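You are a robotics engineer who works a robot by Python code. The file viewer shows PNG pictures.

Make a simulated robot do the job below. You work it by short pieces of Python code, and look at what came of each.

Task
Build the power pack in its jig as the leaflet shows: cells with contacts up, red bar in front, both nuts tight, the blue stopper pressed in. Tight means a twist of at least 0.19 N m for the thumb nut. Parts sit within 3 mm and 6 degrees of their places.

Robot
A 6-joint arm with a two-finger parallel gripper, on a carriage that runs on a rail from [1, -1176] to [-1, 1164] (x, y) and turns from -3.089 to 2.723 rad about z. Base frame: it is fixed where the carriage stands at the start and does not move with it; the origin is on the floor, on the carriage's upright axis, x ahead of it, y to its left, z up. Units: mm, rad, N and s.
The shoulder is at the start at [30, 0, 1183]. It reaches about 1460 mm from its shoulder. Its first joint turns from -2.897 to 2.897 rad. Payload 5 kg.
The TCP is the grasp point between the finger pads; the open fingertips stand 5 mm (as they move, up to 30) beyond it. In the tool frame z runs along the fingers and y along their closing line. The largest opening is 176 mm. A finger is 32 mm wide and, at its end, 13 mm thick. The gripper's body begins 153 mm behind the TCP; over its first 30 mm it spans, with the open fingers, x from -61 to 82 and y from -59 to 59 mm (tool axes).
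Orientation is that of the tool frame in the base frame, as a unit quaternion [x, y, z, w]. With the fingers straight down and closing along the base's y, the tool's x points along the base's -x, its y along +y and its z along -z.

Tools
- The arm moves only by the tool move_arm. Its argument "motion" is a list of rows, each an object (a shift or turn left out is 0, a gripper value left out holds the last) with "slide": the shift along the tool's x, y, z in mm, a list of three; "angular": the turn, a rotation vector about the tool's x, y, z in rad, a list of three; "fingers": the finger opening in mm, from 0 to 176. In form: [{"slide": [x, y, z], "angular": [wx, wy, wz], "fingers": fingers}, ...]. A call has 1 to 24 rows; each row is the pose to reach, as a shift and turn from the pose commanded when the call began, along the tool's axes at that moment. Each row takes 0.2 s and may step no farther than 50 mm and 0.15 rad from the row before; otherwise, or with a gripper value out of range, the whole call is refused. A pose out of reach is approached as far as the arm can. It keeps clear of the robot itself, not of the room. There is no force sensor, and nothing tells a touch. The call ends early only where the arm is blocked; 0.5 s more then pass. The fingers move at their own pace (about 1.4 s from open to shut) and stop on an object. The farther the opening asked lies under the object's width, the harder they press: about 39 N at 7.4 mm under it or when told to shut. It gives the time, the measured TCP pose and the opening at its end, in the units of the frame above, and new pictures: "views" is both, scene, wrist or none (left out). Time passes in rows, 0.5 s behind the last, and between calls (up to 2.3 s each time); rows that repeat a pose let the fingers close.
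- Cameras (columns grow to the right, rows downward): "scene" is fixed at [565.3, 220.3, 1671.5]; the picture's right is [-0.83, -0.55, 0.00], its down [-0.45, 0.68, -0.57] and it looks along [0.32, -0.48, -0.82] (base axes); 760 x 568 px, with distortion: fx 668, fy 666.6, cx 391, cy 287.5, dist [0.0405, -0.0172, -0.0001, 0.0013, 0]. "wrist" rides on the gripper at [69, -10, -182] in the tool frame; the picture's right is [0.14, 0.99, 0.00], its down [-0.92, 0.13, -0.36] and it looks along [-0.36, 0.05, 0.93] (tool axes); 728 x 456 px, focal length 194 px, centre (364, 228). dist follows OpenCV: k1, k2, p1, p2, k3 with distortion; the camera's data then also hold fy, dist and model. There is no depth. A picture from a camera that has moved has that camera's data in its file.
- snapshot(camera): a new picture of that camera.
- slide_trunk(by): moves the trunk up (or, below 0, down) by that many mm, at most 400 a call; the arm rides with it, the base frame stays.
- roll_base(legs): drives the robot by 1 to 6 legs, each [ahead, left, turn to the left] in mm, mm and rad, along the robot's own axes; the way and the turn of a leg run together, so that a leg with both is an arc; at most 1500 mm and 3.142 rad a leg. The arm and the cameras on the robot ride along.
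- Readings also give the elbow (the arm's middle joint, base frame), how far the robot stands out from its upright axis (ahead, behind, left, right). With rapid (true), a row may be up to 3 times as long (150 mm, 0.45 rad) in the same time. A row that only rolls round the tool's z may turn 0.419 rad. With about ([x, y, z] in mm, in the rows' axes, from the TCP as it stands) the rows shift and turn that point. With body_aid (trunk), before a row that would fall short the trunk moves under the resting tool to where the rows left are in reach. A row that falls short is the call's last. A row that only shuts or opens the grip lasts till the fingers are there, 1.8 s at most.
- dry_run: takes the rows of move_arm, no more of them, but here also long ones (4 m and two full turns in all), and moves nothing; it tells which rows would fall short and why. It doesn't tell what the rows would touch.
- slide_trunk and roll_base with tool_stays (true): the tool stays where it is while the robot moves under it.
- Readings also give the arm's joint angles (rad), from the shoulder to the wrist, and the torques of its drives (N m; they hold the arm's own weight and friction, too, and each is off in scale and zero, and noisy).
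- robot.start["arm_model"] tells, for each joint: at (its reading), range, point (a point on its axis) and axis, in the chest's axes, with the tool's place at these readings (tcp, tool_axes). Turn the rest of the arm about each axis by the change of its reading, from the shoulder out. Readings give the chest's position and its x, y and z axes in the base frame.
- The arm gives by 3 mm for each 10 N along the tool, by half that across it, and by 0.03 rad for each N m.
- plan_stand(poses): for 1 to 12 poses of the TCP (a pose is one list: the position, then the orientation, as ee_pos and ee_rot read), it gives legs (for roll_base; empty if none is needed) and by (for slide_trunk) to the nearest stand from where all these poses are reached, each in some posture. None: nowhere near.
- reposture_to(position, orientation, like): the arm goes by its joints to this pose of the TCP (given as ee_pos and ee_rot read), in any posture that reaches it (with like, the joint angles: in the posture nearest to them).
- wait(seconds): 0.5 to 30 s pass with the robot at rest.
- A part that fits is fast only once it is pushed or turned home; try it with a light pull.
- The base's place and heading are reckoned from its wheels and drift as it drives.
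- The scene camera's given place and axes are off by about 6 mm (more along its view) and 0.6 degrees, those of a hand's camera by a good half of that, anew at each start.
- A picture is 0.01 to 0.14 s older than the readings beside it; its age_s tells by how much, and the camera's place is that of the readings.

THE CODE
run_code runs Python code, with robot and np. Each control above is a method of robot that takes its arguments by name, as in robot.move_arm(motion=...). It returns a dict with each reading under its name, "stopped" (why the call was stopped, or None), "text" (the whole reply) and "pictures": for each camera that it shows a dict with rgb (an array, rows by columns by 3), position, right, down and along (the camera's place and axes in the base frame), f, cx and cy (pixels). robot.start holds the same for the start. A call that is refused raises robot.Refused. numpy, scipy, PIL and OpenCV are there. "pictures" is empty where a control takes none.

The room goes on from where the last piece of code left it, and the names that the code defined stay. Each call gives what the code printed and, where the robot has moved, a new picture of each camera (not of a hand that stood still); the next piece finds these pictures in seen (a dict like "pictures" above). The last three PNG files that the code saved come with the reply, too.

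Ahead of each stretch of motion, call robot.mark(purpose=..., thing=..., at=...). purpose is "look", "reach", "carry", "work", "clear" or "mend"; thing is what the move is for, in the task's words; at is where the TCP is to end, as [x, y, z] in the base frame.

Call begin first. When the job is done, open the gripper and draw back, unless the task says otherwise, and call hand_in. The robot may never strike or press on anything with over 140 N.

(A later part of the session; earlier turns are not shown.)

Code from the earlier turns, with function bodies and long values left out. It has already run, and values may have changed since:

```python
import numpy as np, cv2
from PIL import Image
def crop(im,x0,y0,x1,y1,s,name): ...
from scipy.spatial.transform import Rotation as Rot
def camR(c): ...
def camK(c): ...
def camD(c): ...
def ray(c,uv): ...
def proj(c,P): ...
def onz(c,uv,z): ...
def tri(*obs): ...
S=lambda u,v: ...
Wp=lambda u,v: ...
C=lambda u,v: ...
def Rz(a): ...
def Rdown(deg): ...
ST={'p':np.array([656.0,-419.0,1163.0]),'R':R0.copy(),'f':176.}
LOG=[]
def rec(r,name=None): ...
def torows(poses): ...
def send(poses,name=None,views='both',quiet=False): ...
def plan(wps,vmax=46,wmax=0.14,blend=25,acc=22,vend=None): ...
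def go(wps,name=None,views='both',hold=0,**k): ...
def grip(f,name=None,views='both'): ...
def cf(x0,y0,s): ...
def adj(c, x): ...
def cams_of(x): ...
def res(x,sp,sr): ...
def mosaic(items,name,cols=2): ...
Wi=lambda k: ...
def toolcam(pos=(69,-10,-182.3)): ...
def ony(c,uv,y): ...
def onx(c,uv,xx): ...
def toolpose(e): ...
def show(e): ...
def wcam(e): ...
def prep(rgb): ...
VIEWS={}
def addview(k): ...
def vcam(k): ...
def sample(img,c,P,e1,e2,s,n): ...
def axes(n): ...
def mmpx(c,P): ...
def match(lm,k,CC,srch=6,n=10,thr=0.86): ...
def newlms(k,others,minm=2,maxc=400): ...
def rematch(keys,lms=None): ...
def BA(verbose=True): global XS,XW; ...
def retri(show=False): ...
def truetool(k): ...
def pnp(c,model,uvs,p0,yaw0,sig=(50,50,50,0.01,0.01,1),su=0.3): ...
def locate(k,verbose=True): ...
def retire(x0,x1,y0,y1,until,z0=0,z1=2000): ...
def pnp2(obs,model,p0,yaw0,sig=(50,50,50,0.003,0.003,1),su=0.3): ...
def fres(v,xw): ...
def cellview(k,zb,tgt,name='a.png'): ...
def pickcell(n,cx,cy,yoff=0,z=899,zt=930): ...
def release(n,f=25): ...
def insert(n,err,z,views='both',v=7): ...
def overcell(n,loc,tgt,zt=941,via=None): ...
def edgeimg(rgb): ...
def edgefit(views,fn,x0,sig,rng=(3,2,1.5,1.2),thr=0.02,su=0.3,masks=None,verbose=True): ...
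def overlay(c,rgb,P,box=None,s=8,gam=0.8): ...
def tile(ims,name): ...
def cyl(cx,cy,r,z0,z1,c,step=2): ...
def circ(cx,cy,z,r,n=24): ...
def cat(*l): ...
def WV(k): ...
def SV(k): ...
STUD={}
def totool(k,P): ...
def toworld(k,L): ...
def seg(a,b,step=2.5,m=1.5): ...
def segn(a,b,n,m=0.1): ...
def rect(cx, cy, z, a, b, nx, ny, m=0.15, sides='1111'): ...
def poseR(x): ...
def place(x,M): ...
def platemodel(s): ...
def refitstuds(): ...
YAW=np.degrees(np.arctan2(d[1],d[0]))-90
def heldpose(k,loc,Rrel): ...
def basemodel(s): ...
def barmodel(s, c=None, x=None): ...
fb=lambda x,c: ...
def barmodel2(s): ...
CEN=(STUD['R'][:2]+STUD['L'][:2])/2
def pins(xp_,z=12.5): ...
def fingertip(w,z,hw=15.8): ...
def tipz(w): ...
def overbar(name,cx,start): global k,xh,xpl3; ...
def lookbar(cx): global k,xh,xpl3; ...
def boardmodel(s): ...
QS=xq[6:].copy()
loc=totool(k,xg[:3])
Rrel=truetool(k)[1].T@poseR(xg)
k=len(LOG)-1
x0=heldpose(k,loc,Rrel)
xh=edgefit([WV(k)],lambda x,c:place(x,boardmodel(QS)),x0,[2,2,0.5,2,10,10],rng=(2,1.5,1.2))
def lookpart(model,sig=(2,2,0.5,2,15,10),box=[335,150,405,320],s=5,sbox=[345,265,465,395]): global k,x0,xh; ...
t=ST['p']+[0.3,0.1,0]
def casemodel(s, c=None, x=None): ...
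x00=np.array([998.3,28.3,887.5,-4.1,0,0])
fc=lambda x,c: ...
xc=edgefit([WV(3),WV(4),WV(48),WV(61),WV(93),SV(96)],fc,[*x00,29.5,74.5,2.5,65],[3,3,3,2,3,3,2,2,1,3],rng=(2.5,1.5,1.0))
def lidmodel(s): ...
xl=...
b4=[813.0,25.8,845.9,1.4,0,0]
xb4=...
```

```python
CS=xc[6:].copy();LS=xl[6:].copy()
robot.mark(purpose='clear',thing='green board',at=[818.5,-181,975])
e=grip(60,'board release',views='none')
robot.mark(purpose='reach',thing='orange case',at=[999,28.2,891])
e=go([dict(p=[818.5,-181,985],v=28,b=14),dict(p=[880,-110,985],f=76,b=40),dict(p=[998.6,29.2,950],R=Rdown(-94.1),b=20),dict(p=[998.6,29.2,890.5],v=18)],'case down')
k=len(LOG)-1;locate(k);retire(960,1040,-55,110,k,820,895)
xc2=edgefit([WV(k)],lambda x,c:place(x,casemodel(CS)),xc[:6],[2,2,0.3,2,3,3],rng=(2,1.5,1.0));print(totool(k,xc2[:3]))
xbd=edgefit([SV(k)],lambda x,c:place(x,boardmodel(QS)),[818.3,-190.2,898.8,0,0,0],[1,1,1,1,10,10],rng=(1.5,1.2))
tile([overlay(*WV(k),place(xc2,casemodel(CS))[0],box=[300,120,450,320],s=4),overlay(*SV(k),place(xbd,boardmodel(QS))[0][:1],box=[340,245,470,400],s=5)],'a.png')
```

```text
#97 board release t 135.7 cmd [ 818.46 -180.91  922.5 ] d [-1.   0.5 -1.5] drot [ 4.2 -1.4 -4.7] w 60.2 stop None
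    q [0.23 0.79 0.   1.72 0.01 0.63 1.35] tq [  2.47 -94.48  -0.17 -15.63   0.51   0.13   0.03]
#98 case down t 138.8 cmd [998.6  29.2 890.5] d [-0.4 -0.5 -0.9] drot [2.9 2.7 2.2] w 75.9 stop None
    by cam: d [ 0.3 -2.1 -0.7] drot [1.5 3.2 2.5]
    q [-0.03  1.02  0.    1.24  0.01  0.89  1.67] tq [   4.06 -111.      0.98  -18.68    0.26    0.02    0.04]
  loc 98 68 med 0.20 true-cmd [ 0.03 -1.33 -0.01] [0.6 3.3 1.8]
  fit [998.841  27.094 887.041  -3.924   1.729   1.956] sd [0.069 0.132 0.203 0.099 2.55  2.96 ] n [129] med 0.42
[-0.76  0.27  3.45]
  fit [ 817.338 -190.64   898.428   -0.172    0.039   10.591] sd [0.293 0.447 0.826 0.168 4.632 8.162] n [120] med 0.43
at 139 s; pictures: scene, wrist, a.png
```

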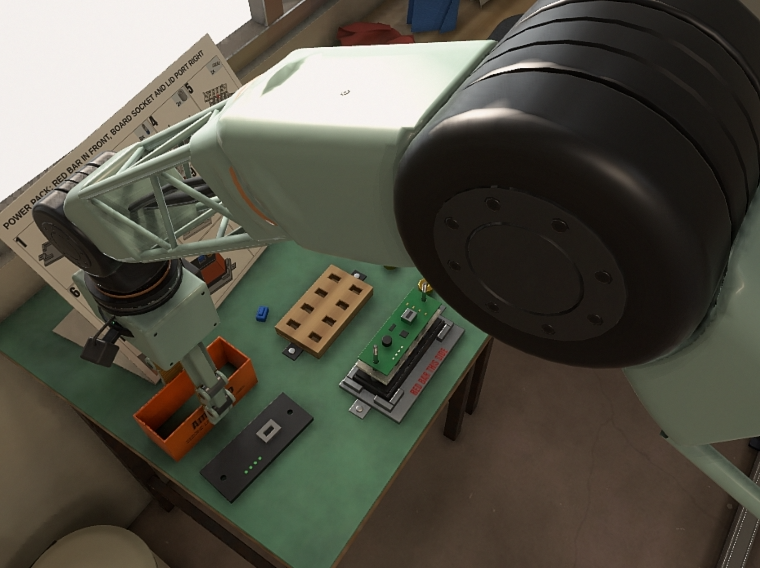

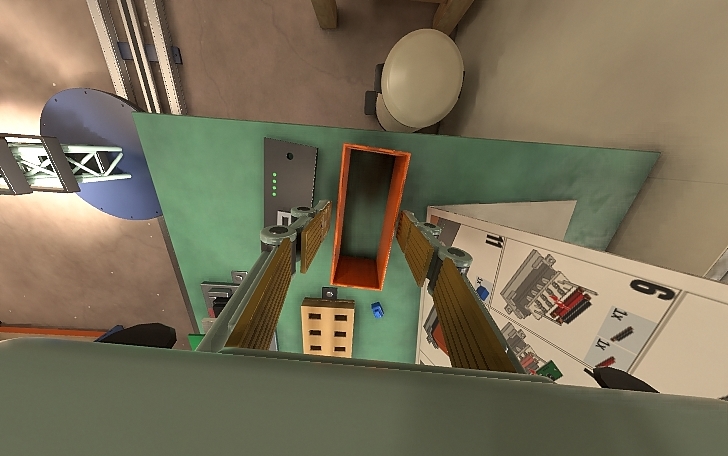

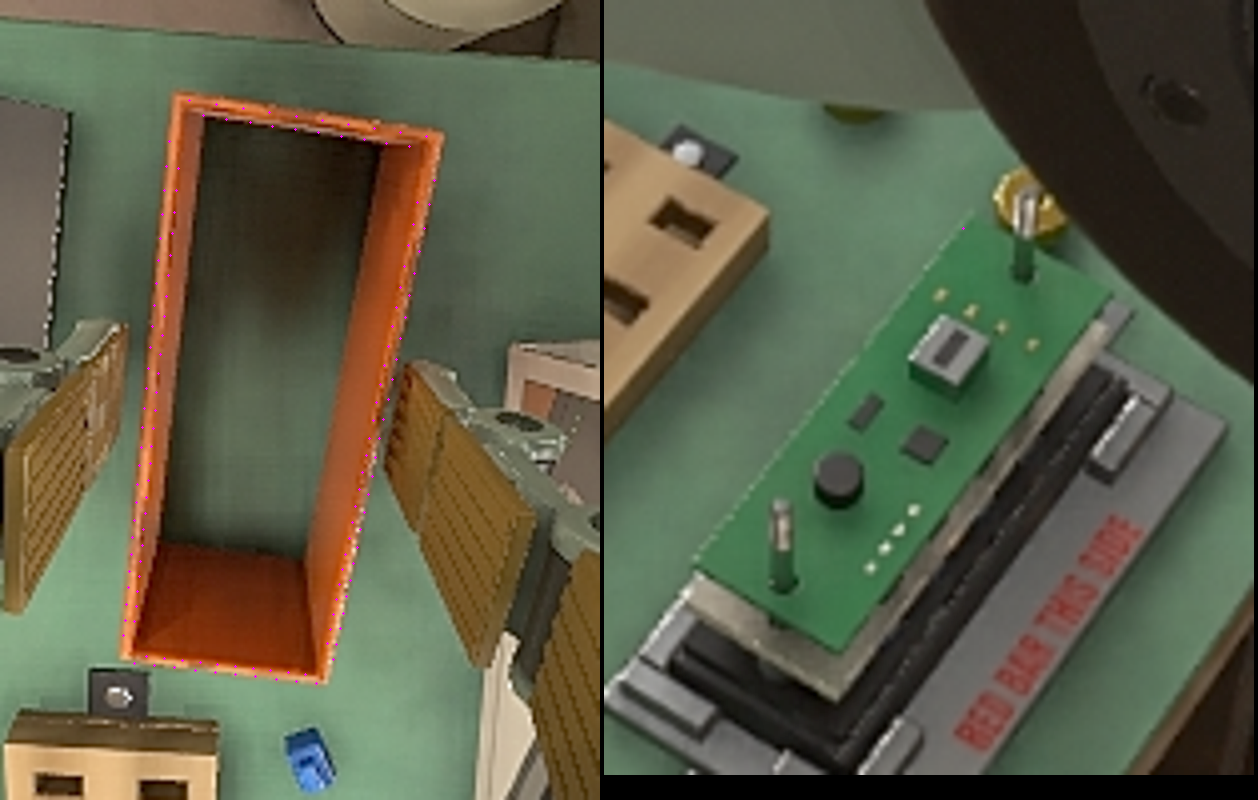

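```python
e=grip(51,'case grip');k=len(LOG)-1;locate(k);assert 57<e['w']<62
xc3=edgefit([WV(k)],lambda x,c:place(x,casemodel(CS)),xc2,[2,2,0.3,2,3,3],rng=(2,1.5,1.0))
CM2=cat(casemodel(CS),rect(0,0,-CS[3],CS[0]-CS[2],CS[1]-CS[2],10,26,0.1,'1101'))
xc4=edgefit([WV(k)],lambda x,c:place(x,CM2),xc2,[2,2,0.3,2,3,3],rng=(2,1.5,1.0))
xg=np.r_[(xc4[:3]+xc[:3]+xc3[:3]-xc2[:3])/2,(xc4[3]+xc3[3])/2,0,0]
loc=totool(k,xg[:3]);Rrel=truetool(k)[1].T@poseR(xg);print(xg,loc,Rot.from_matrix(Rrel@Rdown(-90)).as_rotvec()*1000)
Rt=Rdown(-90.15)
t=np.array([818.7,-190.3,903+64.6])-Rt@loc-[0.4,-1.2,0.6]
robot.mark(purpose='carry',thing='orange case over the stack',at=[t[0],t[1],918])
e=go([dict(p=[998.6,29.2,975],v=28,b=25),dict(p=[930,-60,1025],b=40),dict(p=[t[0],t[1],1025],R=Rt,b=10),dict(p=t,v=14)],'case over')
k=len(LOG)-1;locate(k);x0=heldpose(k,loc,Rrel);print(x0)
CB=rect(0,0,-CS[3],CS[0],CS[1],10,26,0.02)
tile([overlay(*WV(k),place(x0,CM2)[0],s=5),overlay(*SV(k),place(x0,cat(CB,casemodel(CS)))[0],s=5)],'a.png')
```

```text
#99 case grip t 139.5 cmd [998.6  29.2 890.5] d [ 0.  -0.3 -0.8] drot [-1.4  1.5  2.2] w 60.0 stop None
    by cam: d [ 0.3 -1.9 -0.7] drot [-5.1 -1.9  3.3]
    q [-0.03  1.02  0.    1.24 -0.    0.88  1.67] tq [   3.57 -110.32    0.92  -18.68    0.21   -0.03    0.05]
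  loc 99 69 med 0.23 true-cmd [ 0.26 -1.25  0.13] [-5.  -1.4  2.2]
  fit [998.702  27.206 887.173  -3.747   1.082   1.523] sd [0.074 0.126 0.203 0.099 2.521 2.945] n [122] med 0.42
  fit [998.673  27.245 887.066  -3.792   2.091   2.134] sd [0.073 0.126 0.201 0.089 2.219 1.703] n [179] med 0.4
[998.78  27.79 887.15  -3.77   0.     0.  ] [-0.15 -0.08  3.48] [ 1.71  4.91 -3.57]
#100 case over t 143.0 cmd [ 818.38 -188.95  970.48] d [-0.2  0.7  0.2] drot [-2.8  2.8 -1.6] w 60.0 stop None
    by cam: d [ 0.1 -1.1  0.8] drot [-6.   1.4 -2. ]
    q [ 0.23  0.74  0.    1.7  -0.01  0.71  1.35] tq [  3.52 -92.26   0.59 -16.46   0.49   0.07  -0.16]
  loc 100 224 med 0.08 true-cmd [0.18 0.07 0.33] [-4.8  1.6 -3.1]
[ 818.47 -189.04  967.33   -0.12    0.13    3.29]
at 143 s; pictures: scene, wrist, a.png
```

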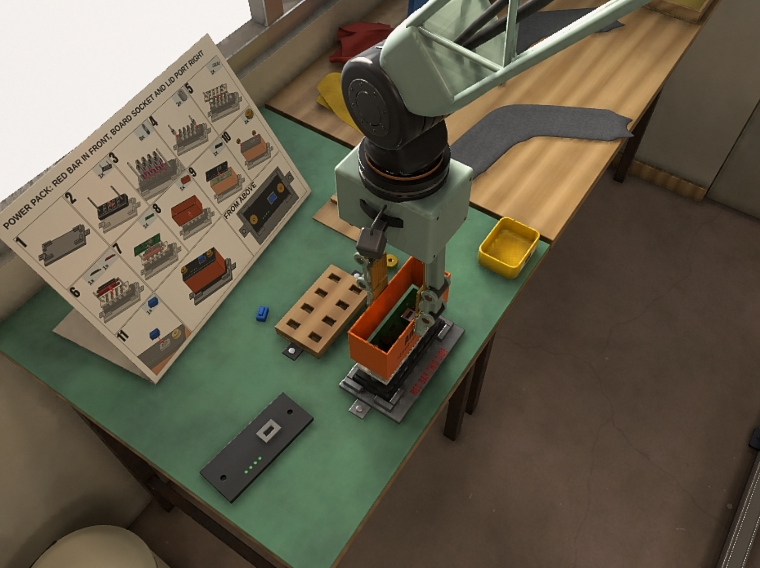

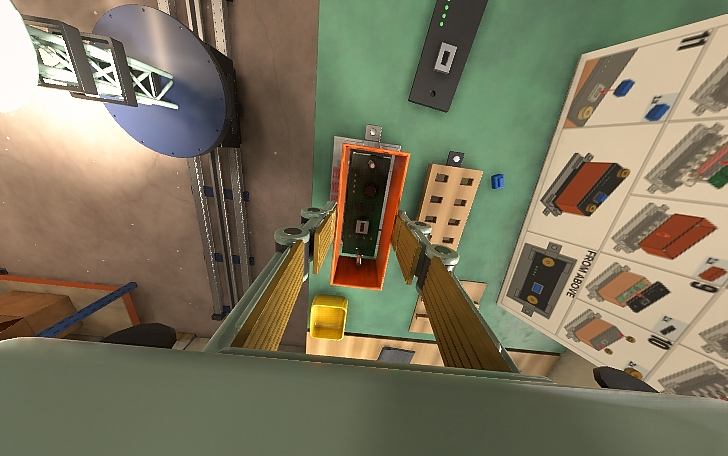

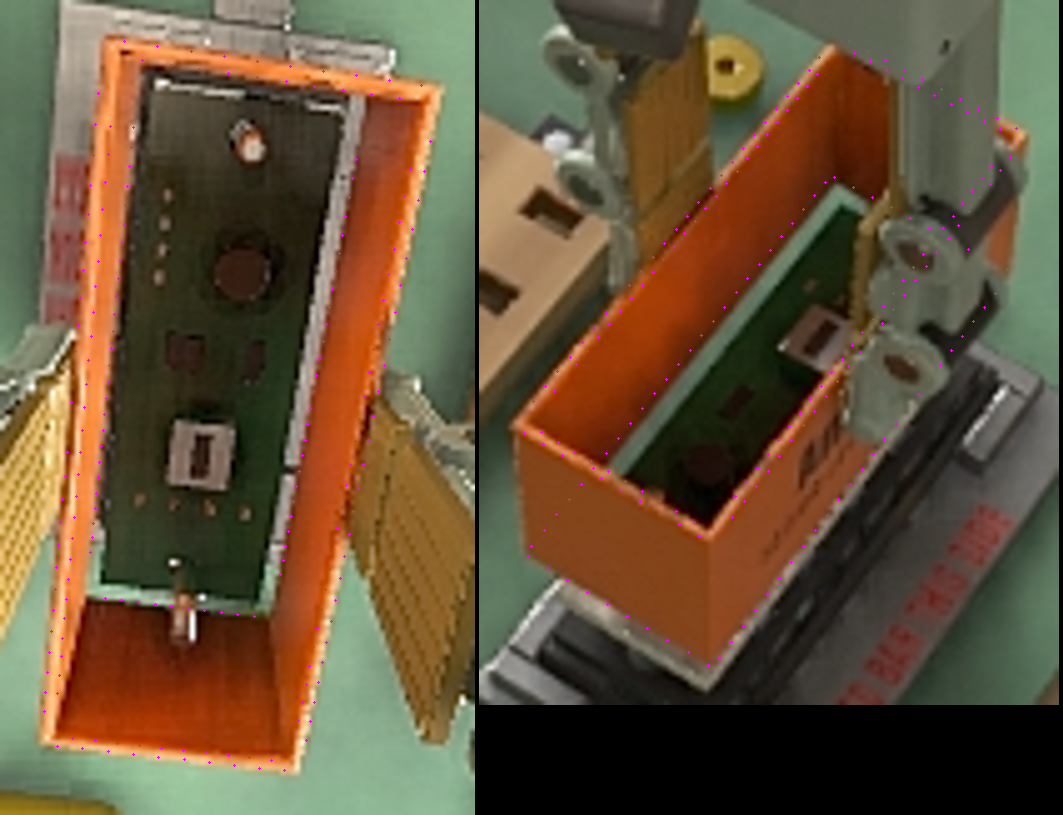

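```python
t=ST['p']+[0.1,-0.6,0]
e=go(dict(p=[t[0],t[1],924.3],v=10),'case near')
def lookcase():
    global k,x0,xh
    k=len(LOG)-1;locate(k);x0=heldpose(k,loc,Rrel);print(x0)
    xh=edgefit([SV(k)],lambda x,c:place(x,cat(rect(0,0,-CS[3],CS[0],CS[1],10,26,0.06,'0110'),rect(0,0,0,CS[0],CS[1],10,26,0.06,'1010'),segn([30,75,-60],[30,75,-5],12))),x0,[2,2,0.2,1,2,2],rng=(1.5,1.0))
    BB=place(np.r_[818.75,-190.3,853.9,-0.15,0,0],cat(rect(0,0,0,26.5,71.5,10,26,0.02,'0110'),rect(0,0,-4.5,30,75,10,26,0.02,'0110')))[0]
    tile([overlay(*WV(k),place(x0,CM2)[0][:1],box=[325,135,420,300],s=5),overlay(*SV(k),np.vstack([place(x0,rect(0,0,-CS[3],CS[0],CS[1],10,26,0.02,'0110'))[0],BB]),box=[340,325,430,410],s=10,gam=0.6)],'a.png')
lookcase()
```

```text
#101 case near t 144.3 cmd [ 818.48 -189.55  924.3 ] d [ 0.   0.2 -0.9] drot [-2.8  2.8 -1.6] w 60.0 stop None
    by cam: d [ 0.6 -1.6  0.6] drot [-4.4  0.9 -0.6]
    q [ 0.24  0.79  0.    1.71 -0.    0.64  1.34] tq [  4.39 -96.69  -0.38 -14.55   0.52   0.16   0.05]
  loc 101 186 med 0.08 true-cmd [-0.77 -1.    0.49] [-4.2  1.6 -2.6]
[ 817.62 -190.72  921.31   -0.09    0.75    3.34]
  fit [ 817.394 -190.555  921.305    0.271    0.87     3.273] sd [0.19  0.189 0.199 0.215 1.862 1.932] n [67] med 0.46
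at 144 s; pictures: scene, wrist, a.png
```

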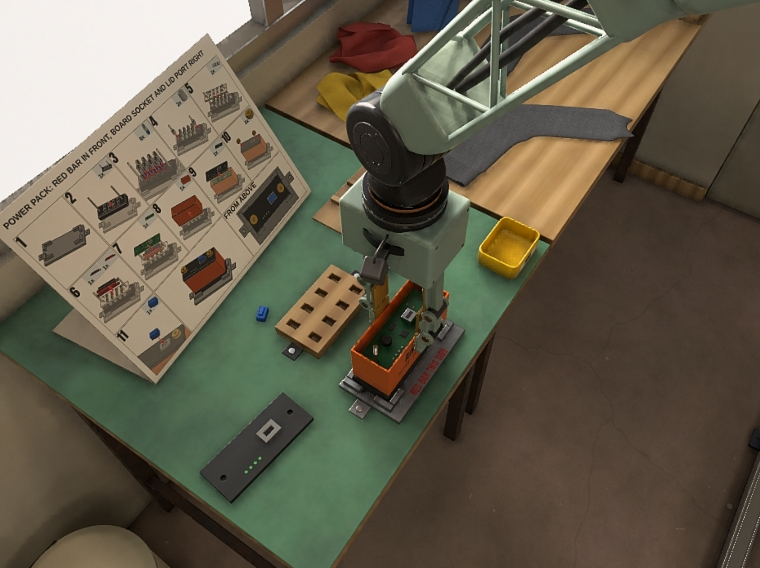

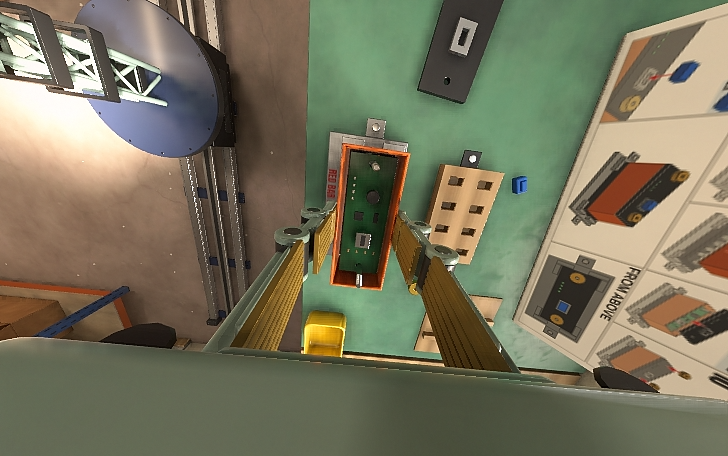

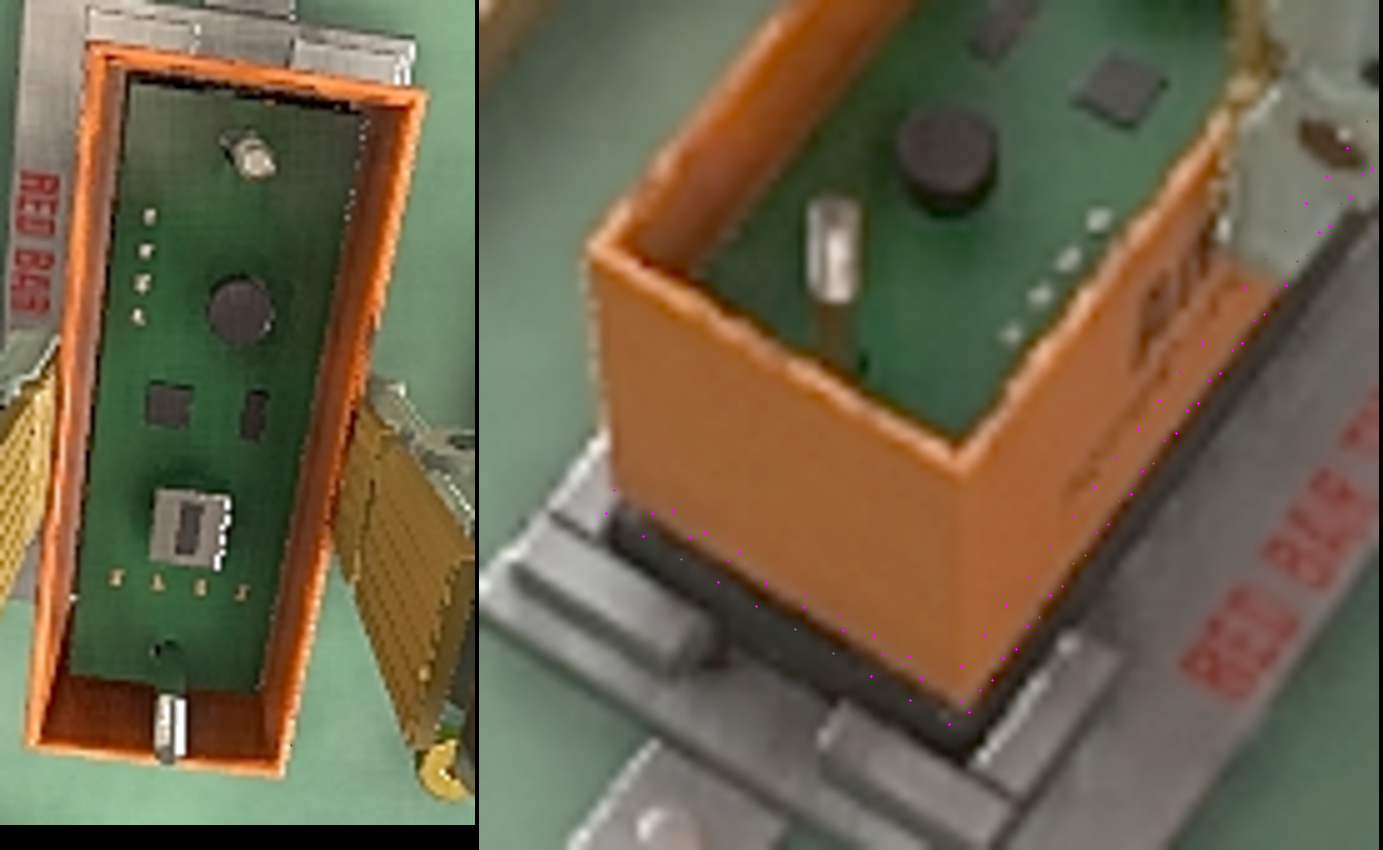

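```python
t=ST['p']+[1.0,0.2,0]
e=go([dict(p=t-[0,0,0.8],v=8,b=0.3),dict(p=[t[0],t[1],915.3],v=3.5)],'case home');lookcase()
Image.open('a.png').resize((1000,610)).save('a.png')
```

```text
#102 case home t 145.1 cmd [ 819.48 -189.35  915.3 ] d [-0.5  0.3  0.6] drot [-2.8  2.8 -1.6] w 60.0 stop None
    by cam: d [-0.9 -2.5  2. ] drot [-3.   1.6 -2.8]
    q [ 0.23  0.8   0.    1.71 -0.    0.63  1.34] tq [  3.08 -94.7    1.08 -14.44   0.53   0.18  -0.09]
  loc 102 182 med 0.08 true-cmd [-0.35 -1.02  1.41] [-4.   0.9 -1.7]
[ 819.05 -190.53  913.23   -0.05    0.88    2.57]
  fit [ 818.715 -190.415  913.233    0.094    1.501    2.668] sd [0.193 0.194 0.199 0.224 1.875 1.927] n [65] med 0.41
at 145 s; pictures: scene, wrist, a.png
```

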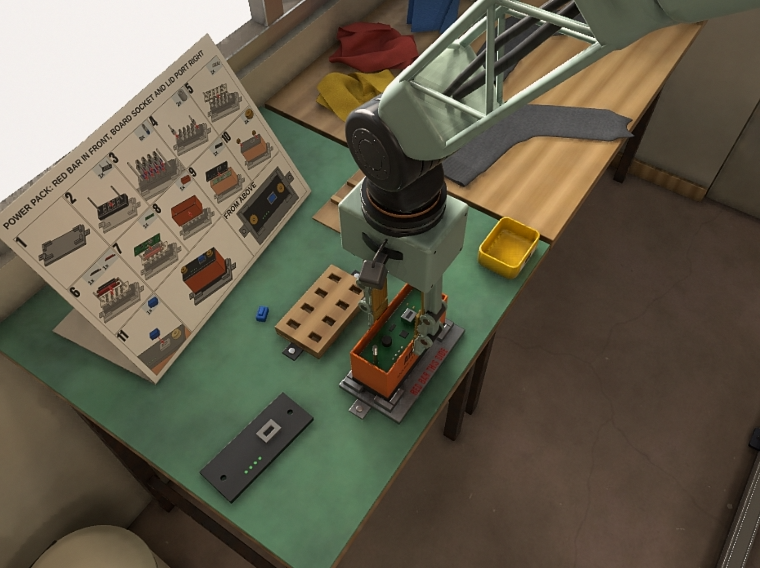

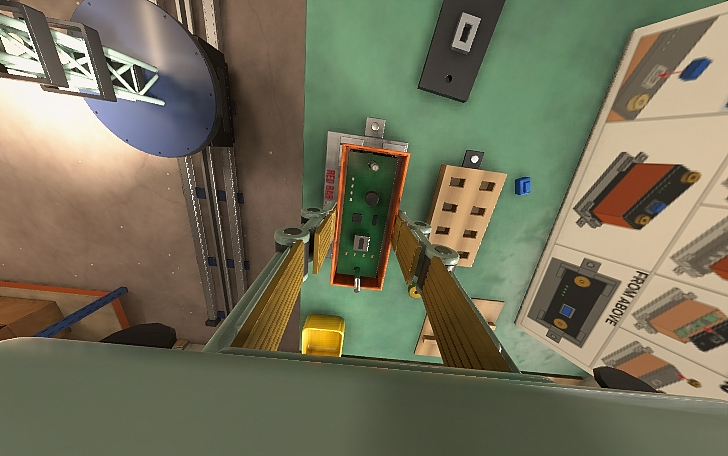

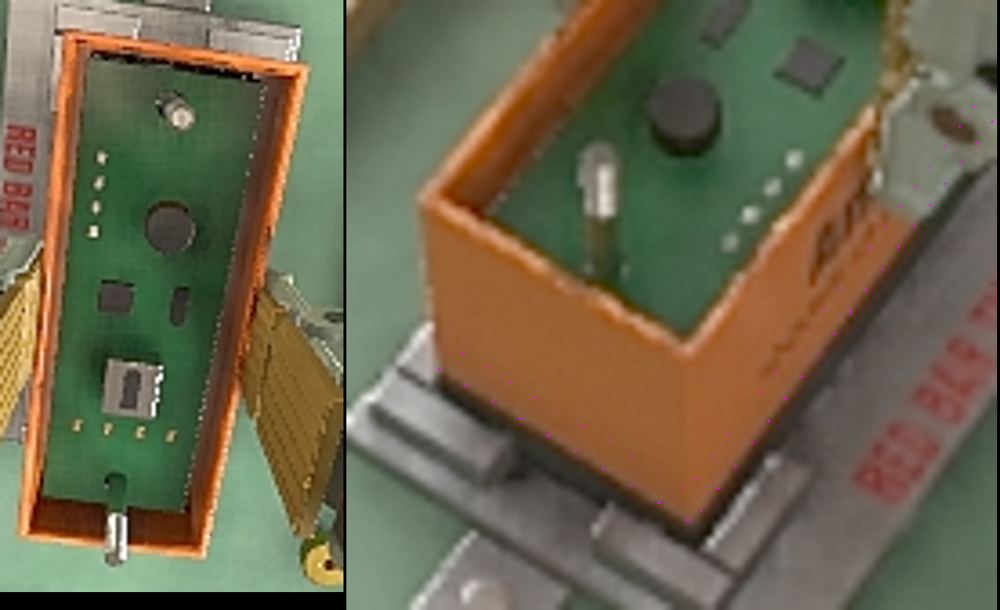

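```python
robot.mark(purpose='clear',thing='orange case',at=[819.5,-189,975])
e=grip(74,'case release',views='none')
robot.mark(purpose='reach',thing='lid',at=[900.4,29,853.5])
e=go([dict(p=[819.5,-189.3,985],v=28,b=14),dict(p=[850,-90,980],b=40),dict(p=[900.2,30.2,905],R=Rdown(-96.4),b=20),dict(p=[900.2,30.2,853.2],v=15)],'lid down')
k=len(LOG)-1;locate(k);retire(858,945,-55,110,k,824,845)
xl2=edgefit([WV(k)],lambda x,c:place(x,lidmodel(LS)),[900.4,29,829.7,-6.4,0,0],[2,2,0.3,2,3,3],rng=(2,1.5,1.0));print(totool(k,xl2[:3]))
xcs=edgefit([SV(k)],lambda x,c:place(x,cat(rect(0,0,-CS[3],CS[0],CS[1],10,26,0.06,'0110'),casemodel(CS))),[818.8,-190.4,913,0,0,0],[2,2,2,1,10,10],rng=(1.5,1.0))
tile([overlay(*WV(k),place(xl2,lidmodel(LS))[0],s=4),overlay(*SV(k),place(xcs,casemodel(CS))[0][:1],box=[340,265,470,410],s=4)],'a.png')
```

```text
#103 case release t 145.7 cmd [ 819.48 -189.35  915.3 ] d [-1.2  1.2 -1.7] drot [-2.8  0.  -1.6] w 73.9 stop None
    q [ 0.23  0.8   0.    1.71 -0.    0.63  1.34] tq [  3.1  -94.12   1.03 -15.75   0.42   0.14  -0.06]
#104 lid down t 148.8 cmd [900.2  30.2 853.2] d [ 0.1  0.4 -0.3] drot [0.2 2.8 4.2] w 73.9 stop None
    by cam: d [ 0.5 -0.9  1.6] drot [ 1.  -0.4  3. ]
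    q [-0.04  0.94  0.    1.55  0.    0.65  1.71] tq [   4.05 -102.46    0.61  -13.86    0.46    0.03   -0.18]
  loc 104 81 med 0.19 true-cmd [ 0.5  -0.89  0.25] [1.  0.7 1.9]
  fit [899.984  28.726 829.441  -6.612   1.052   0.255] sd [0.086 0.137 0.227 0.098 2.684 2.974] n [111] med 0.52
[-0.68 -0.62 24.01]
  fit [ 818.252 -188.982  915.84    -0.203    3.192    7.562] sd [0.327 0.478 0.992 0.116 3.355 2.668] n [164] med 0.13
at 149 s; pictures: scene, wrist, a.png
```

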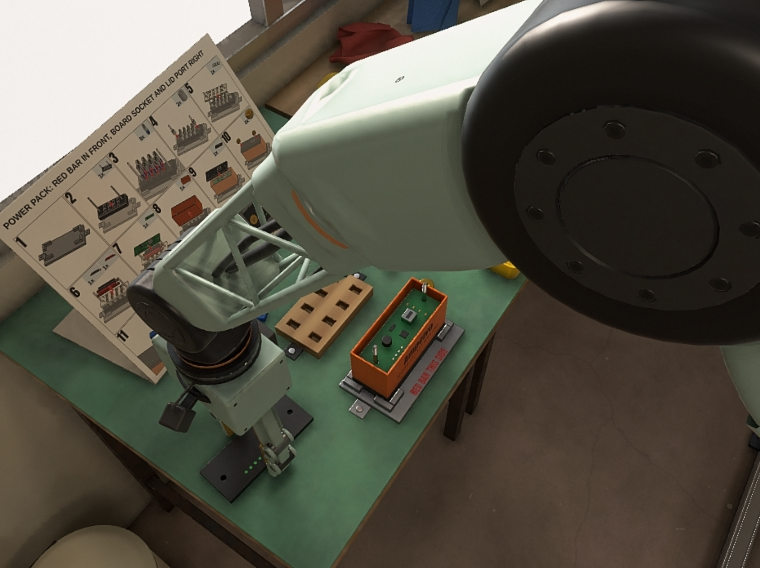

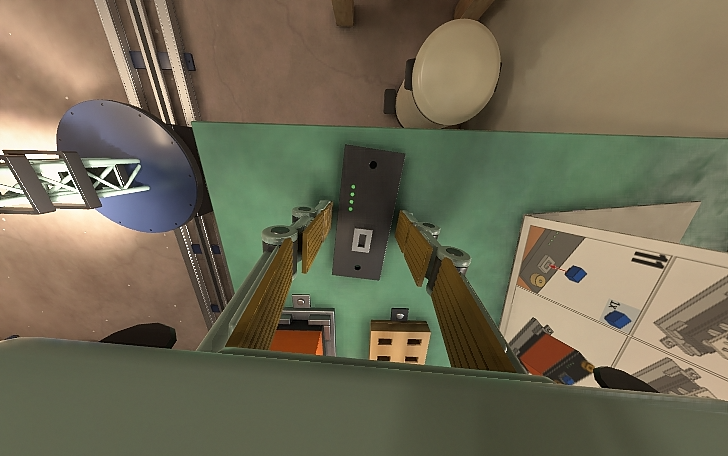

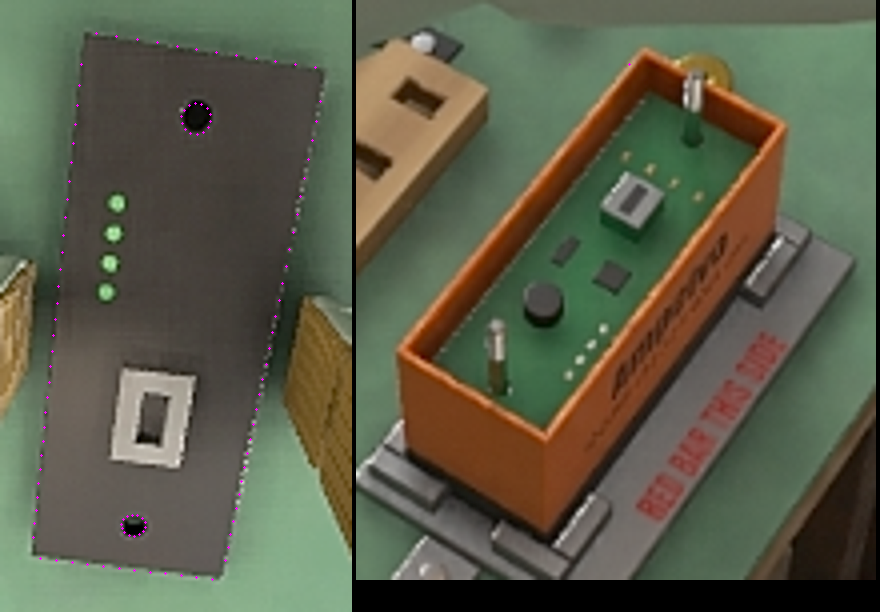

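```python
e=grip(51,'lid grip');k=len(LOG)-1;locate(k);assert 57<e['w']<62,e['w']
LM_=cat(rect(0,0,0,30,75,12,30,0.05),circ(0,60,0,3.8,24),circ(0,-60,0,3.8,24))
xg=edgefit([WV(k)],lambda x,c:place(x,LM_),xl2,[2,2,0.5,2,3,3],rng=(2,1.5,1.0))
loc=totool(k,xg[:3]);Rrel=truetool(k)[1].T@poseR(xg);print(loc,Rot.from_matrix(Rrel@Rdown(-90)).as_rotvec()*1000)
Rt=Rdown(-90+YAW)
t=np.array([*CEN,947.3])-Rt@loc-[0.2,-1.0,0.6]
robot.mark(purpose='carry',thing='lid onto the studs',at=[t[0],t[1],944])
e=go([dict(p=[900.2,30.2,915],v=26,b=25),dict(p=[865,-45,988],b=35),dict(p=[t[0],t[1],988],R=Rt,b=10),dict(p=t,v=9)],'lid over')
lookpart(LM_,box=[325,135,415,295])
```

```text
#105 lid grip t 149.5 cmd [900.2  30.2 853.2] d [0.1 0.4 0. ] drot [1.5 1.3 4.2] w 60.4 stop None
    by cam: d [ 0.6 -0.9  1.8] drot [ 1.5 -1.2  2.8]
    q [-0.04  0.94  0.    1.55  0.01  0.65  1.71] tq [   3.06 -103.33    1.76  -16.03    0.29   -0.21    0.03]
  loc 105 72 med 0.18 true-cmd [ 0.41 -0.89  1.  ] [ 1.7 -0.6  1.9]
  fit [900.085  29.243 830.072  -6.54   -2.373   0.794] sd [0.082 0.112 0.273 0.095 2.713 2.962] n [127] med 0.52
[-0.16 -0.53 24.13] [ 1.24 -4.14  4.38]
#106 lid over t 152.2 cmd [ 818.78 -189.26  970.83] d [-1.  -0.6  1.9] drot [ 1.4 -1.4 -4.7] w 60.4 stop None
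    by cam: d [-0.1 -1.4  2.9] drot [-0.9 -1.3 -3.4]
    q [0.24 0.74 0.   1.7  0.   0.71 1.34] tq [  2.24 -93.36  -0.31 -16.72   0.36   0.02  -0.24]
  loc 106 217 med 0.07 true-cmd [-0.26 -1.34  1.67] [-0.2 -1.3 -4.9]
pred [ 818.02 -190.76  948.37   -0.75   -4.33   -0.09]
  fit [ 818.14  -190.829  948.261   -0.638   -7.076    3.533] sd [0.083 0.128 0.316 0.096 5.592 8.647] n [127] med 0.37
  err [-0.31 -0.41] -0.42054065913575167
at 152 s; pictures: scene, wrist, a.png
```

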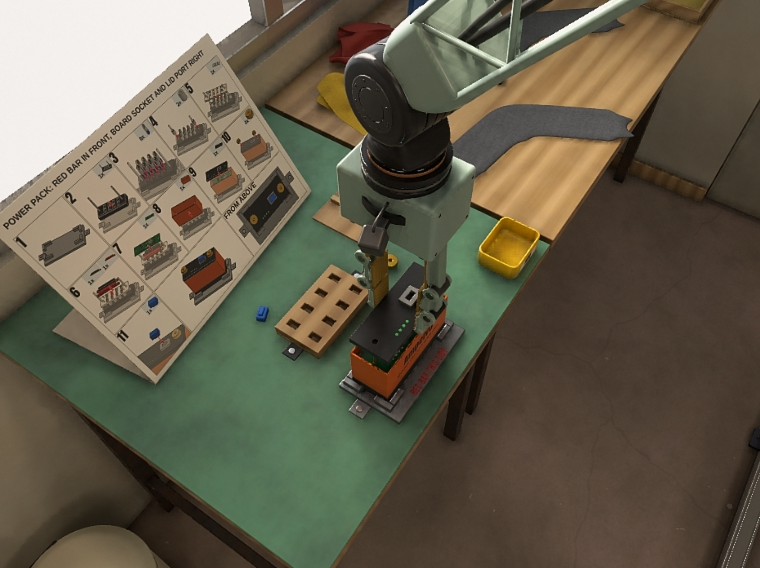

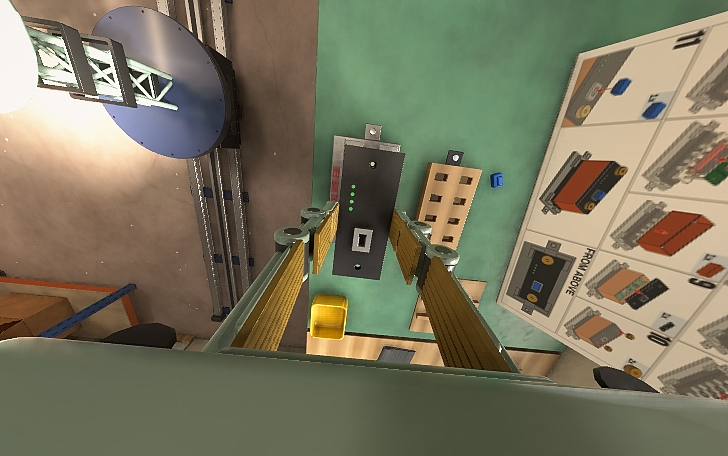

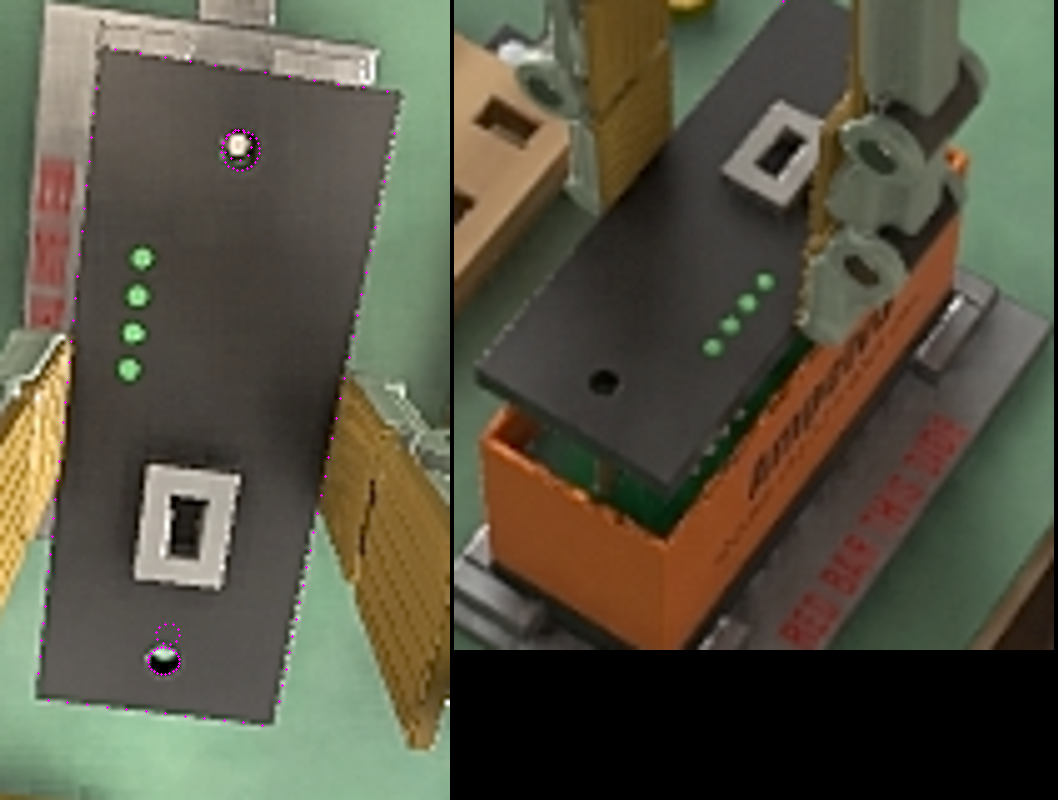

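```python
t=ST['p']+[0.2,0.3,0];Rt=Rdown(-90+YAW+0.35)
e=go([dict(p=t-[0,0,1.5],R=Rt,v=8,b=0.3),dict(p=[t[0],t[1],961],v=3.5)],'lid entry');lookpart(LM_,box=[325,135,415,295])
if truetool(k)[0][2]-ST['p'][2]<2.2 and abs(xh[4]-x0[4])<18:
    e=go([dict(p=[t[0],t[1],949],v=7,b=0),dict(p=[t[0],t[1],943],v=3.5)],'lid home');lookpart(LM_,box=[325,135,415,295],s=4,sbox=[345,265,465,405])
```

```text
#107 lid entry t 153.0 cmd [ 818.98 -188.96  961.  ] d [ 0.3  1.1 -0.1] drot [ 1.4 -1.4  0.5] w 60.4 stop None
    by cam: d [0.9 0.1 0.3] drot [-1.7 -3.5 -1.5]
    q [0.23 0.75 0.   1.7  0.   0.69 1.33] tq [  2.49 -95.64   0.74 -15.42   0.45   0.14  -0.15]
  loc 107 202 med 0.08 true-cmd [ 0.16 -0.18  0.21] [-0.1 -3.1 -2.8]
pred [ 818.68 -189.3   937.07   -0.28   -4.28   -1.83]
  fit [ 818.764 -189.265  936.805   -0.28    -9.99     0.823] sd [0.087 0.126 0.324 0.1   5.868 8.689] n [129] med 0.4
  err [0.32 1.15] -0.0629657385616153
#108 lid home t 154.0 cmd [ 818.98 -188.96  943.  ] d [-0.5  0.9  1.6] drot [2.8 0.  0.5] w 60.4 stop None
    by cam: d [-0.5 -1.3  2.2] drot [ 1.2 -1.2 -0.3]
    q [0.24 0.77 0.   1.7  0.01 0.67 1.33] tq [  3.68 -84.56   1.71 -15.76   0.18  -0.33   0.11]
  loc 108 188 med 0.08 true-cmd [-0.01 -0.56  2.71] [ 1.2 -1.8 -2.1]
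pred [ 818.49 -189.65  921.58   -0.24   -2.99   -0.57]
  fit [ 818.572 -189.634  921.478   -0.22    -9.169    2.133] sd [0.087 0.126 0.32  0.101 5.706 8.688] n [123] med 0.41
  err [0.12 0.78] -0.002709944169262346
at 154 s; pictures: scene, wrist, a.png
```

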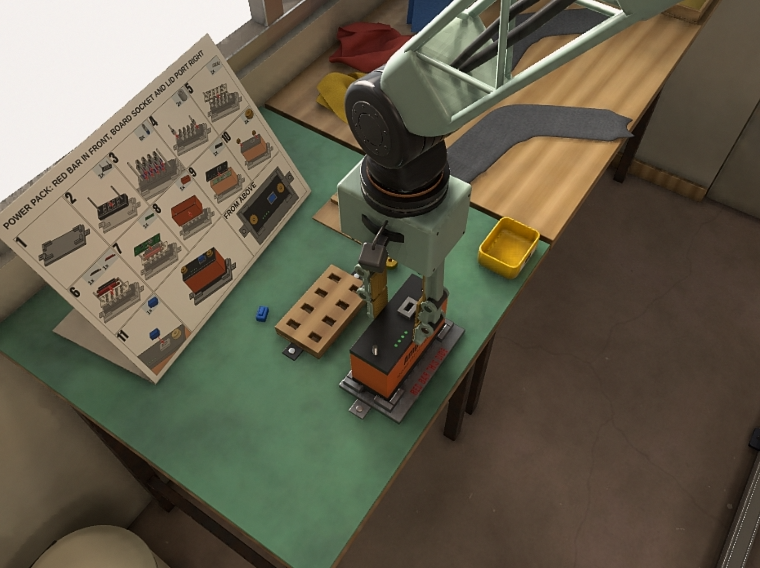

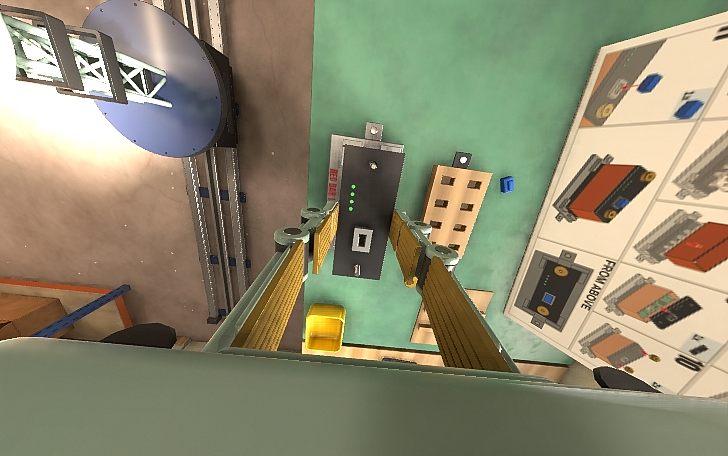

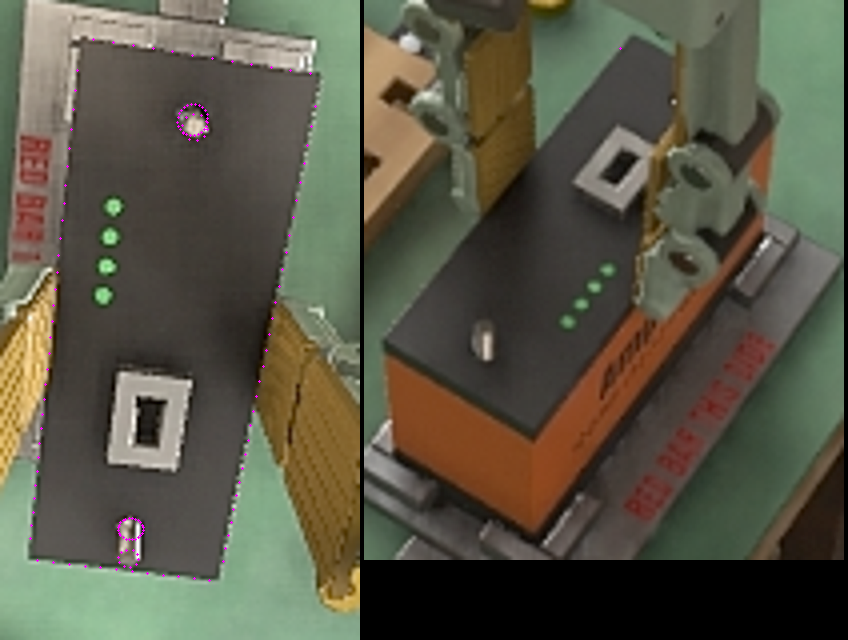

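```python
def nutmodel(x,c):
    d=c['position'][:2]-x[:2];a0=np.arctan2(d[1],d[0]);a=a0+np.linspace(-1.1,1.1,10)
    low=(np.c_[x[0]+x[3]*np.cos(a),x[1]+x[3]*np.sin(a),np.full(10,x[5])],np.c_[-np.sin(a),np.cos(a),0*a])
    a=a0+np.pi+np.linspace(-1.4,1.4,14)
    far=(np.c_[x[0]+x[3]*np.cos(a),x[1]+x[3]*np.sin(a),np.full(14,x[2])],np.c_[-np.sin(a),np.cos(a),0*a])
    return cat(far,circ(x[0],x[1],x[2],x[4],10),low)
xn1=edgefit([WV(k) for k in (28,33,51,53,56,74,79,85,67,65)]+[SV(108)],nutmodel,[924,-323.4,835,13,3.5,822],[3,3,3,2,1,2],rng=(2,1.5,1.0))
P2=onz(vcam(96),(335+187/5,150+678/5),xn1[2]);print(P2,onz(vcam('S'),(340+(1030-604)/5,245+203/5),xn1[2]))
def portmodel(s): return cat(rect(0,s[0],s[1],s[2],s[3],6,8,0.1),rect(0,s[0],s[1],s[4],s[5],3,5,0.2))
xlid0=np.r_[xl[:2],829.9,xl[3],0,0]
xpo=edgefit([WV(3),WV(4),WV(93),WV(96),WV(100),WV(102),WV(104),SV(102),SV(0)],lambda x,c:place(xlid0,portmodel(x)),[-22,7,10,13,3.5,7],[3,3,2,2,2,2],rng=(2,1.5,1.0))
tile([overlay(*WV(85),nutmodel(xn1,vcam(85))[0],s=10),overlay(*SV(108),nutmodel(xn1,vcam('S'))[0],s=12),overlay(*WV(96),circ(*P2,13)[0],s=12),overlay(*WV(104),place(xlid0,portmodel(xpo))[0],s=10),overlay(*SV(102),place(xlid0,portmodel(xpo))[0],s=10)],'a.png')
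```

```text
fit [ 923.618 -323.031  836.238   11.764    3.207  820.87 ] sd [0.073 0.058 0.159 0.067 0.059 0.33 ] n [29, 27, 29, 29, 29, 32, 31, 28, 30, 28, 19] med 0.39
[ 849.98 -313.76  836.24] [ 850.88 -311.39  836.24]
  fit [-20.85    6.419  10.034  13.981   3.547   7.371] sd [0.058 0.112 0.055 0.062 0.079 0.087] n [44, 43, 44, 44, 44, 44, 44, 44, 44] med 0.37
at 154 s; pictures: none, as the robot has not moved
```

```python
import inspect
print(ST)
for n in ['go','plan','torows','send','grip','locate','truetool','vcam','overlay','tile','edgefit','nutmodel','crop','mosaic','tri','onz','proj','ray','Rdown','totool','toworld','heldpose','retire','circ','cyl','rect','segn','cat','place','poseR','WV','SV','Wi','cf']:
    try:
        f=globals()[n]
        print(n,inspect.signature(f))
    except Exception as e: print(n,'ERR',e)
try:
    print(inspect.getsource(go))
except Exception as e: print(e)
print(len(LOG),LOG[-1].keys())
```

```text
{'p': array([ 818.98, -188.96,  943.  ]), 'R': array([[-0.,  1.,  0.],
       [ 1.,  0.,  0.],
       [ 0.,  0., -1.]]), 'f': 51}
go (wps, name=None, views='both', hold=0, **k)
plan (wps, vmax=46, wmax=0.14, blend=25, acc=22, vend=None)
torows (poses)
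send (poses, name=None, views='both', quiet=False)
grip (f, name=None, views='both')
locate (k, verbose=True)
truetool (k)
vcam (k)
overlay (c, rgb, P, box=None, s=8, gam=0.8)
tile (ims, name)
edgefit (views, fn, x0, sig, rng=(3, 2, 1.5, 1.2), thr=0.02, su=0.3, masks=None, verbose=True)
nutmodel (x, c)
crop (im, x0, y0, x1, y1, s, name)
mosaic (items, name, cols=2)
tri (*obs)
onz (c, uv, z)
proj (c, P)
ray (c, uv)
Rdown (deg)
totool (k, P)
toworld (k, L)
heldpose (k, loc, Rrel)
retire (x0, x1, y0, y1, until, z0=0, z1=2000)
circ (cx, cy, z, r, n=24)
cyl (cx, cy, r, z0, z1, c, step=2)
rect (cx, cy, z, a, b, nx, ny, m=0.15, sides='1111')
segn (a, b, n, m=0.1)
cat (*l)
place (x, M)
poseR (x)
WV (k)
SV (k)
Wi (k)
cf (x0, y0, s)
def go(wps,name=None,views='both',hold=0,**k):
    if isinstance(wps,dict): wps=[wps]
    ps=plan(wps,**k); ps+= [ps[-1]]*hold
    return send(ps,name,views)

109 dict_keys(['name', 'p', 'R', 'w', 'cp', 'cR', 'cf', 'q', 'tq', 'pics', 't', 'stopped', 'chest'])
at 154 s; pictures: none, as the robot has not moved
```

```python
for k,l in enumerate(LOG):
    s=''
    if 'wrist' in l['pics']:
        c=vcam(k)
        try:
            uv=proj(c,np.array([[1031.6,-135,830.]]))[0]
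            d=np.linalg.norm(np.array([1031.6,-135,830.])-c['position']) if 'position' in c else 0
            s=f'{uv.round(0)} d={d:.0f}'
        except Exception as e: s=str(e)
    print(k,l['name'],np.round(l['p'],0),round(l['w'],1),list(l['pics'].keys()),s)
print(vcam(108).keys())
```

```text
0 start [ 656. -419. 1163.] 175.8 ['scene', 'wrist'] [433. 306.] d=741
1 way1 [ 800. -250. 1011.] 120.0 ['scene', 'wrist'] [242. 234.] d=462
2 way2 [ 809. -106.  934.] 100.1 ['scene', 'wrist'] [209. 160.] d=357
3 way3 [816.  32. 893.] 80.2 ['scene', 'wrist'] [166.   9.] d=335
4 base down [812.  23. 858.] 72.1 ['scene', 'wrist'] [121. -14.] d=307
Traceback (most recent call last):
  File "code79", line 4, in <module>
    c=vcam(k)
  File "code14", line 11, in vcam
    v=VIEWS[k]
      ~~~~~^^^
KeyError: 5
at 154 s; pictures: none, as the robot has not moved
```

```python
SP0=np.array([1031.6,-135,830.])
for k,l in enumerate(LOG):
    s=''
    if 'wrist' in l['pics'] and k in VIEWS:
        c=vcam(k)
        uv=proj(c,SP0)[0]
        d=np.linalg.norm(SP0-c['position'])
        s=f'{uv.round(0)} d={d:.0f}'
        if d<330: print(k,l['name'],np.round(l['p'],0),round(l['w'],1),s)
print(proj(vcam('S'),SP0))
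```

```text
4 base down [812.  23. 858.] 72.1 [121. -14.] d=307
7 base set [ 818. -193.  869.] 60.0 [188. 239.] d=325
9 cell1 hover [ 935. -145.  913.] 24.8 [293. 204.] d=288
11 cell1 grip [ 932. -145.  889.] 16.3 [287. 209.] d=269
13 cell1 in [ 832. -157.  896.] 16.3 [211. 208.] d=325
15 cell2 down [ 934. -174.  899.] 25.2 [290. 228.] d=287
16 cell2 grip [ 934. -174.  899.] 16.2 [290. 228.] d=287
22 cell3 grip [ 933. -208.  899.] 16.1 [290. 250.] d=301
27 cell4 grip [ 934. -240.  898.] 16.4 [290. 269.] d=317
32 cell5 grip [ 974. -239.  899.] 16.4 [317. 271.] d=310
37 cell6 grip [ 974. -208.  898.] 16.1 [318. 253.] d=291
42 cell7 grip [ 975. -175.  898.] 16.5 [320. 231.] d=276
47 cell8 grip [ 974. -144.  900.] 16.7 [321. 211.] d=267
63 spacerB home [ 819. -129.  892.] 14.8 [194. 184.] d=322
76 black grip [ 908. -416.  860.] 0.0 [ 610. -158.] d=328
79 black grip2 [ 908. -414.  856.] 12.0 [ 619. -168.] d=325
[[262.01 312.37]]
at 154 s; pictures: none, as the robot has not moved
```

```python
items=[]
ks=[]
for k in sorted([k for k in VIEWS if k!='S']):
    c=vcam(k);uv=proj(c,SP0)[0];d=np.linalg.norm(SP0-c['position'])
    q=(SP0-c['position'])@camR(c)
    if q[2]>0 and 20<uv[0]<700 and 20<uv[1]<436: ks.append((round(q[2]),k,uv.round(0),c['position'].round(0)))
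for a in sorted(ks,key=lambda a:a[0])[:40]: print(a)
def spcrop(k,h=14,s=12,P=SP0):
    c,im=(SV(k[1]) if isinstance(k,tuple) else WV(k));uv=proj(c,P)[0].astype(int)
    return (im,uv[0]-h,uv[1]-h,uv[0]+h,uv[1]+h,s)
mosaic([spcrop(k) for k in [a[1] for a in sorted(ks,key=lambda a:a[0])[:11]]]+[spcrop(('S',108))],'a.png',4)
Image.fromarray(LOG[108]['pics']['scene']['rgb']).save('b.png')
Image.fromarray(LOG[108]['pics']['wrist']['rgb']).save('c.png')
```

```text
(216, 66, array([686., 178.]), array([ 897., -472., 1045.]))
(216, 67, array([686., 179.]), array([ 897., -472., 1045.]))
(237, 65, array([657., 176.]), array([ 899., -473., 1067.]))
(239, 63, array([194., 184.]), array([ 830., -198., 1073.]))
(240, 7, array([188., 239.]), array([ 829., -262., 1050.]))
(250, 11, array([287., 209.]), array([ 944., -213., 1072.]))
(251, 72, array([534., 190.]), array([ 808., -122., 1082.]))
(252, 6, array([195., 233.]), array([ 828., -261., 1063.]))
(255, 13, array([211., 208.]), array([ 842., -228., 1078.]))
(256, 71, array([530., 189.]), array([ 808., -122., 1087.]))
(260, 47, array([321., 211.]), array([ 986., -214., 1081.]))
(265, 70, array([524., 188.]), array([ 808., -122., 1096.]))
(266, 53, array([144., 304.]), array([ 760., -368., 1040.]))
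(266, 82, array([515., 186.]), array([ 821., -120., 1098.]))
(266, 102, array([524., 187.]), array([ 808., -120., 1097.]))
(268, 15, array([290., 228.]), array([ 946., -245., 1080.]))
(268, 16, array([290., 228.]), array([ 945., -245., 1080.]))
(268, 81, array([514., 186.]), array([ 821., -122., 1100.]))
(269, 2, array([209., 160.]), array([ 822., -174., 1116.]))
(269, 9, array([293., 204.]), array([ 946., -214., 1094.]))
(269, 42, array([320., 231.]), array([ 986., -243., 1080.]))
(269, 49, array([202., 202.]), array([ 819., -227., 1095.]))
(271, 88, array([530., 189.]), array([ 796., -120., 1102.]))
(273, 101, array([521., 186.]), array([ 807., -121., 1105.]))
(274, 86, array([527., 186.]), array([ 798., -124., 1107.]))
(275, 80, array([511., 185.]), array([ 819., -121., 1109.]))
(275, 87, array([527., 187.]), array([ 796., -122., 1107.]))
(276, 96, array([518., 193.]), array([ 807., -113., 1104.]))
(276, 104, array([454., 333.]), array([ 897.,   99., 1034.]))
(277, 44, array([204., 215.]), array([ 818., -247., 1096.]))
(277, 105, array([453., 333.]), array([ 897.,   99., 1035.]))
(278, 12, array([223., 203.]), array([ 843., -227., 1103.]))
(278, 24, array([219., 236.]), array([ 844., -273., 1087.]))
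(280, 22, array([290., 250.]), array([ 946., -278., 1081.]))
(281, 37, array([318., 253.]), array([ 986., -278., 1080.]))
(281, 77, array([508., 185.]), array([ 820., -121., 1114.]))
(282, 18, array([224., 217.]), array([ 843., -248., 1100.]))
(283, 48, array([209., 199.]), array([ 818., -227., 1110.]))
(284, 51, array([158., 295.]), array([ 761., -369., 1060.]))
(285, 39, array([206., 231.]), array([ 818., -271., 1096.]))
at 154 s; pictures: a.png, b.png, c.png
```

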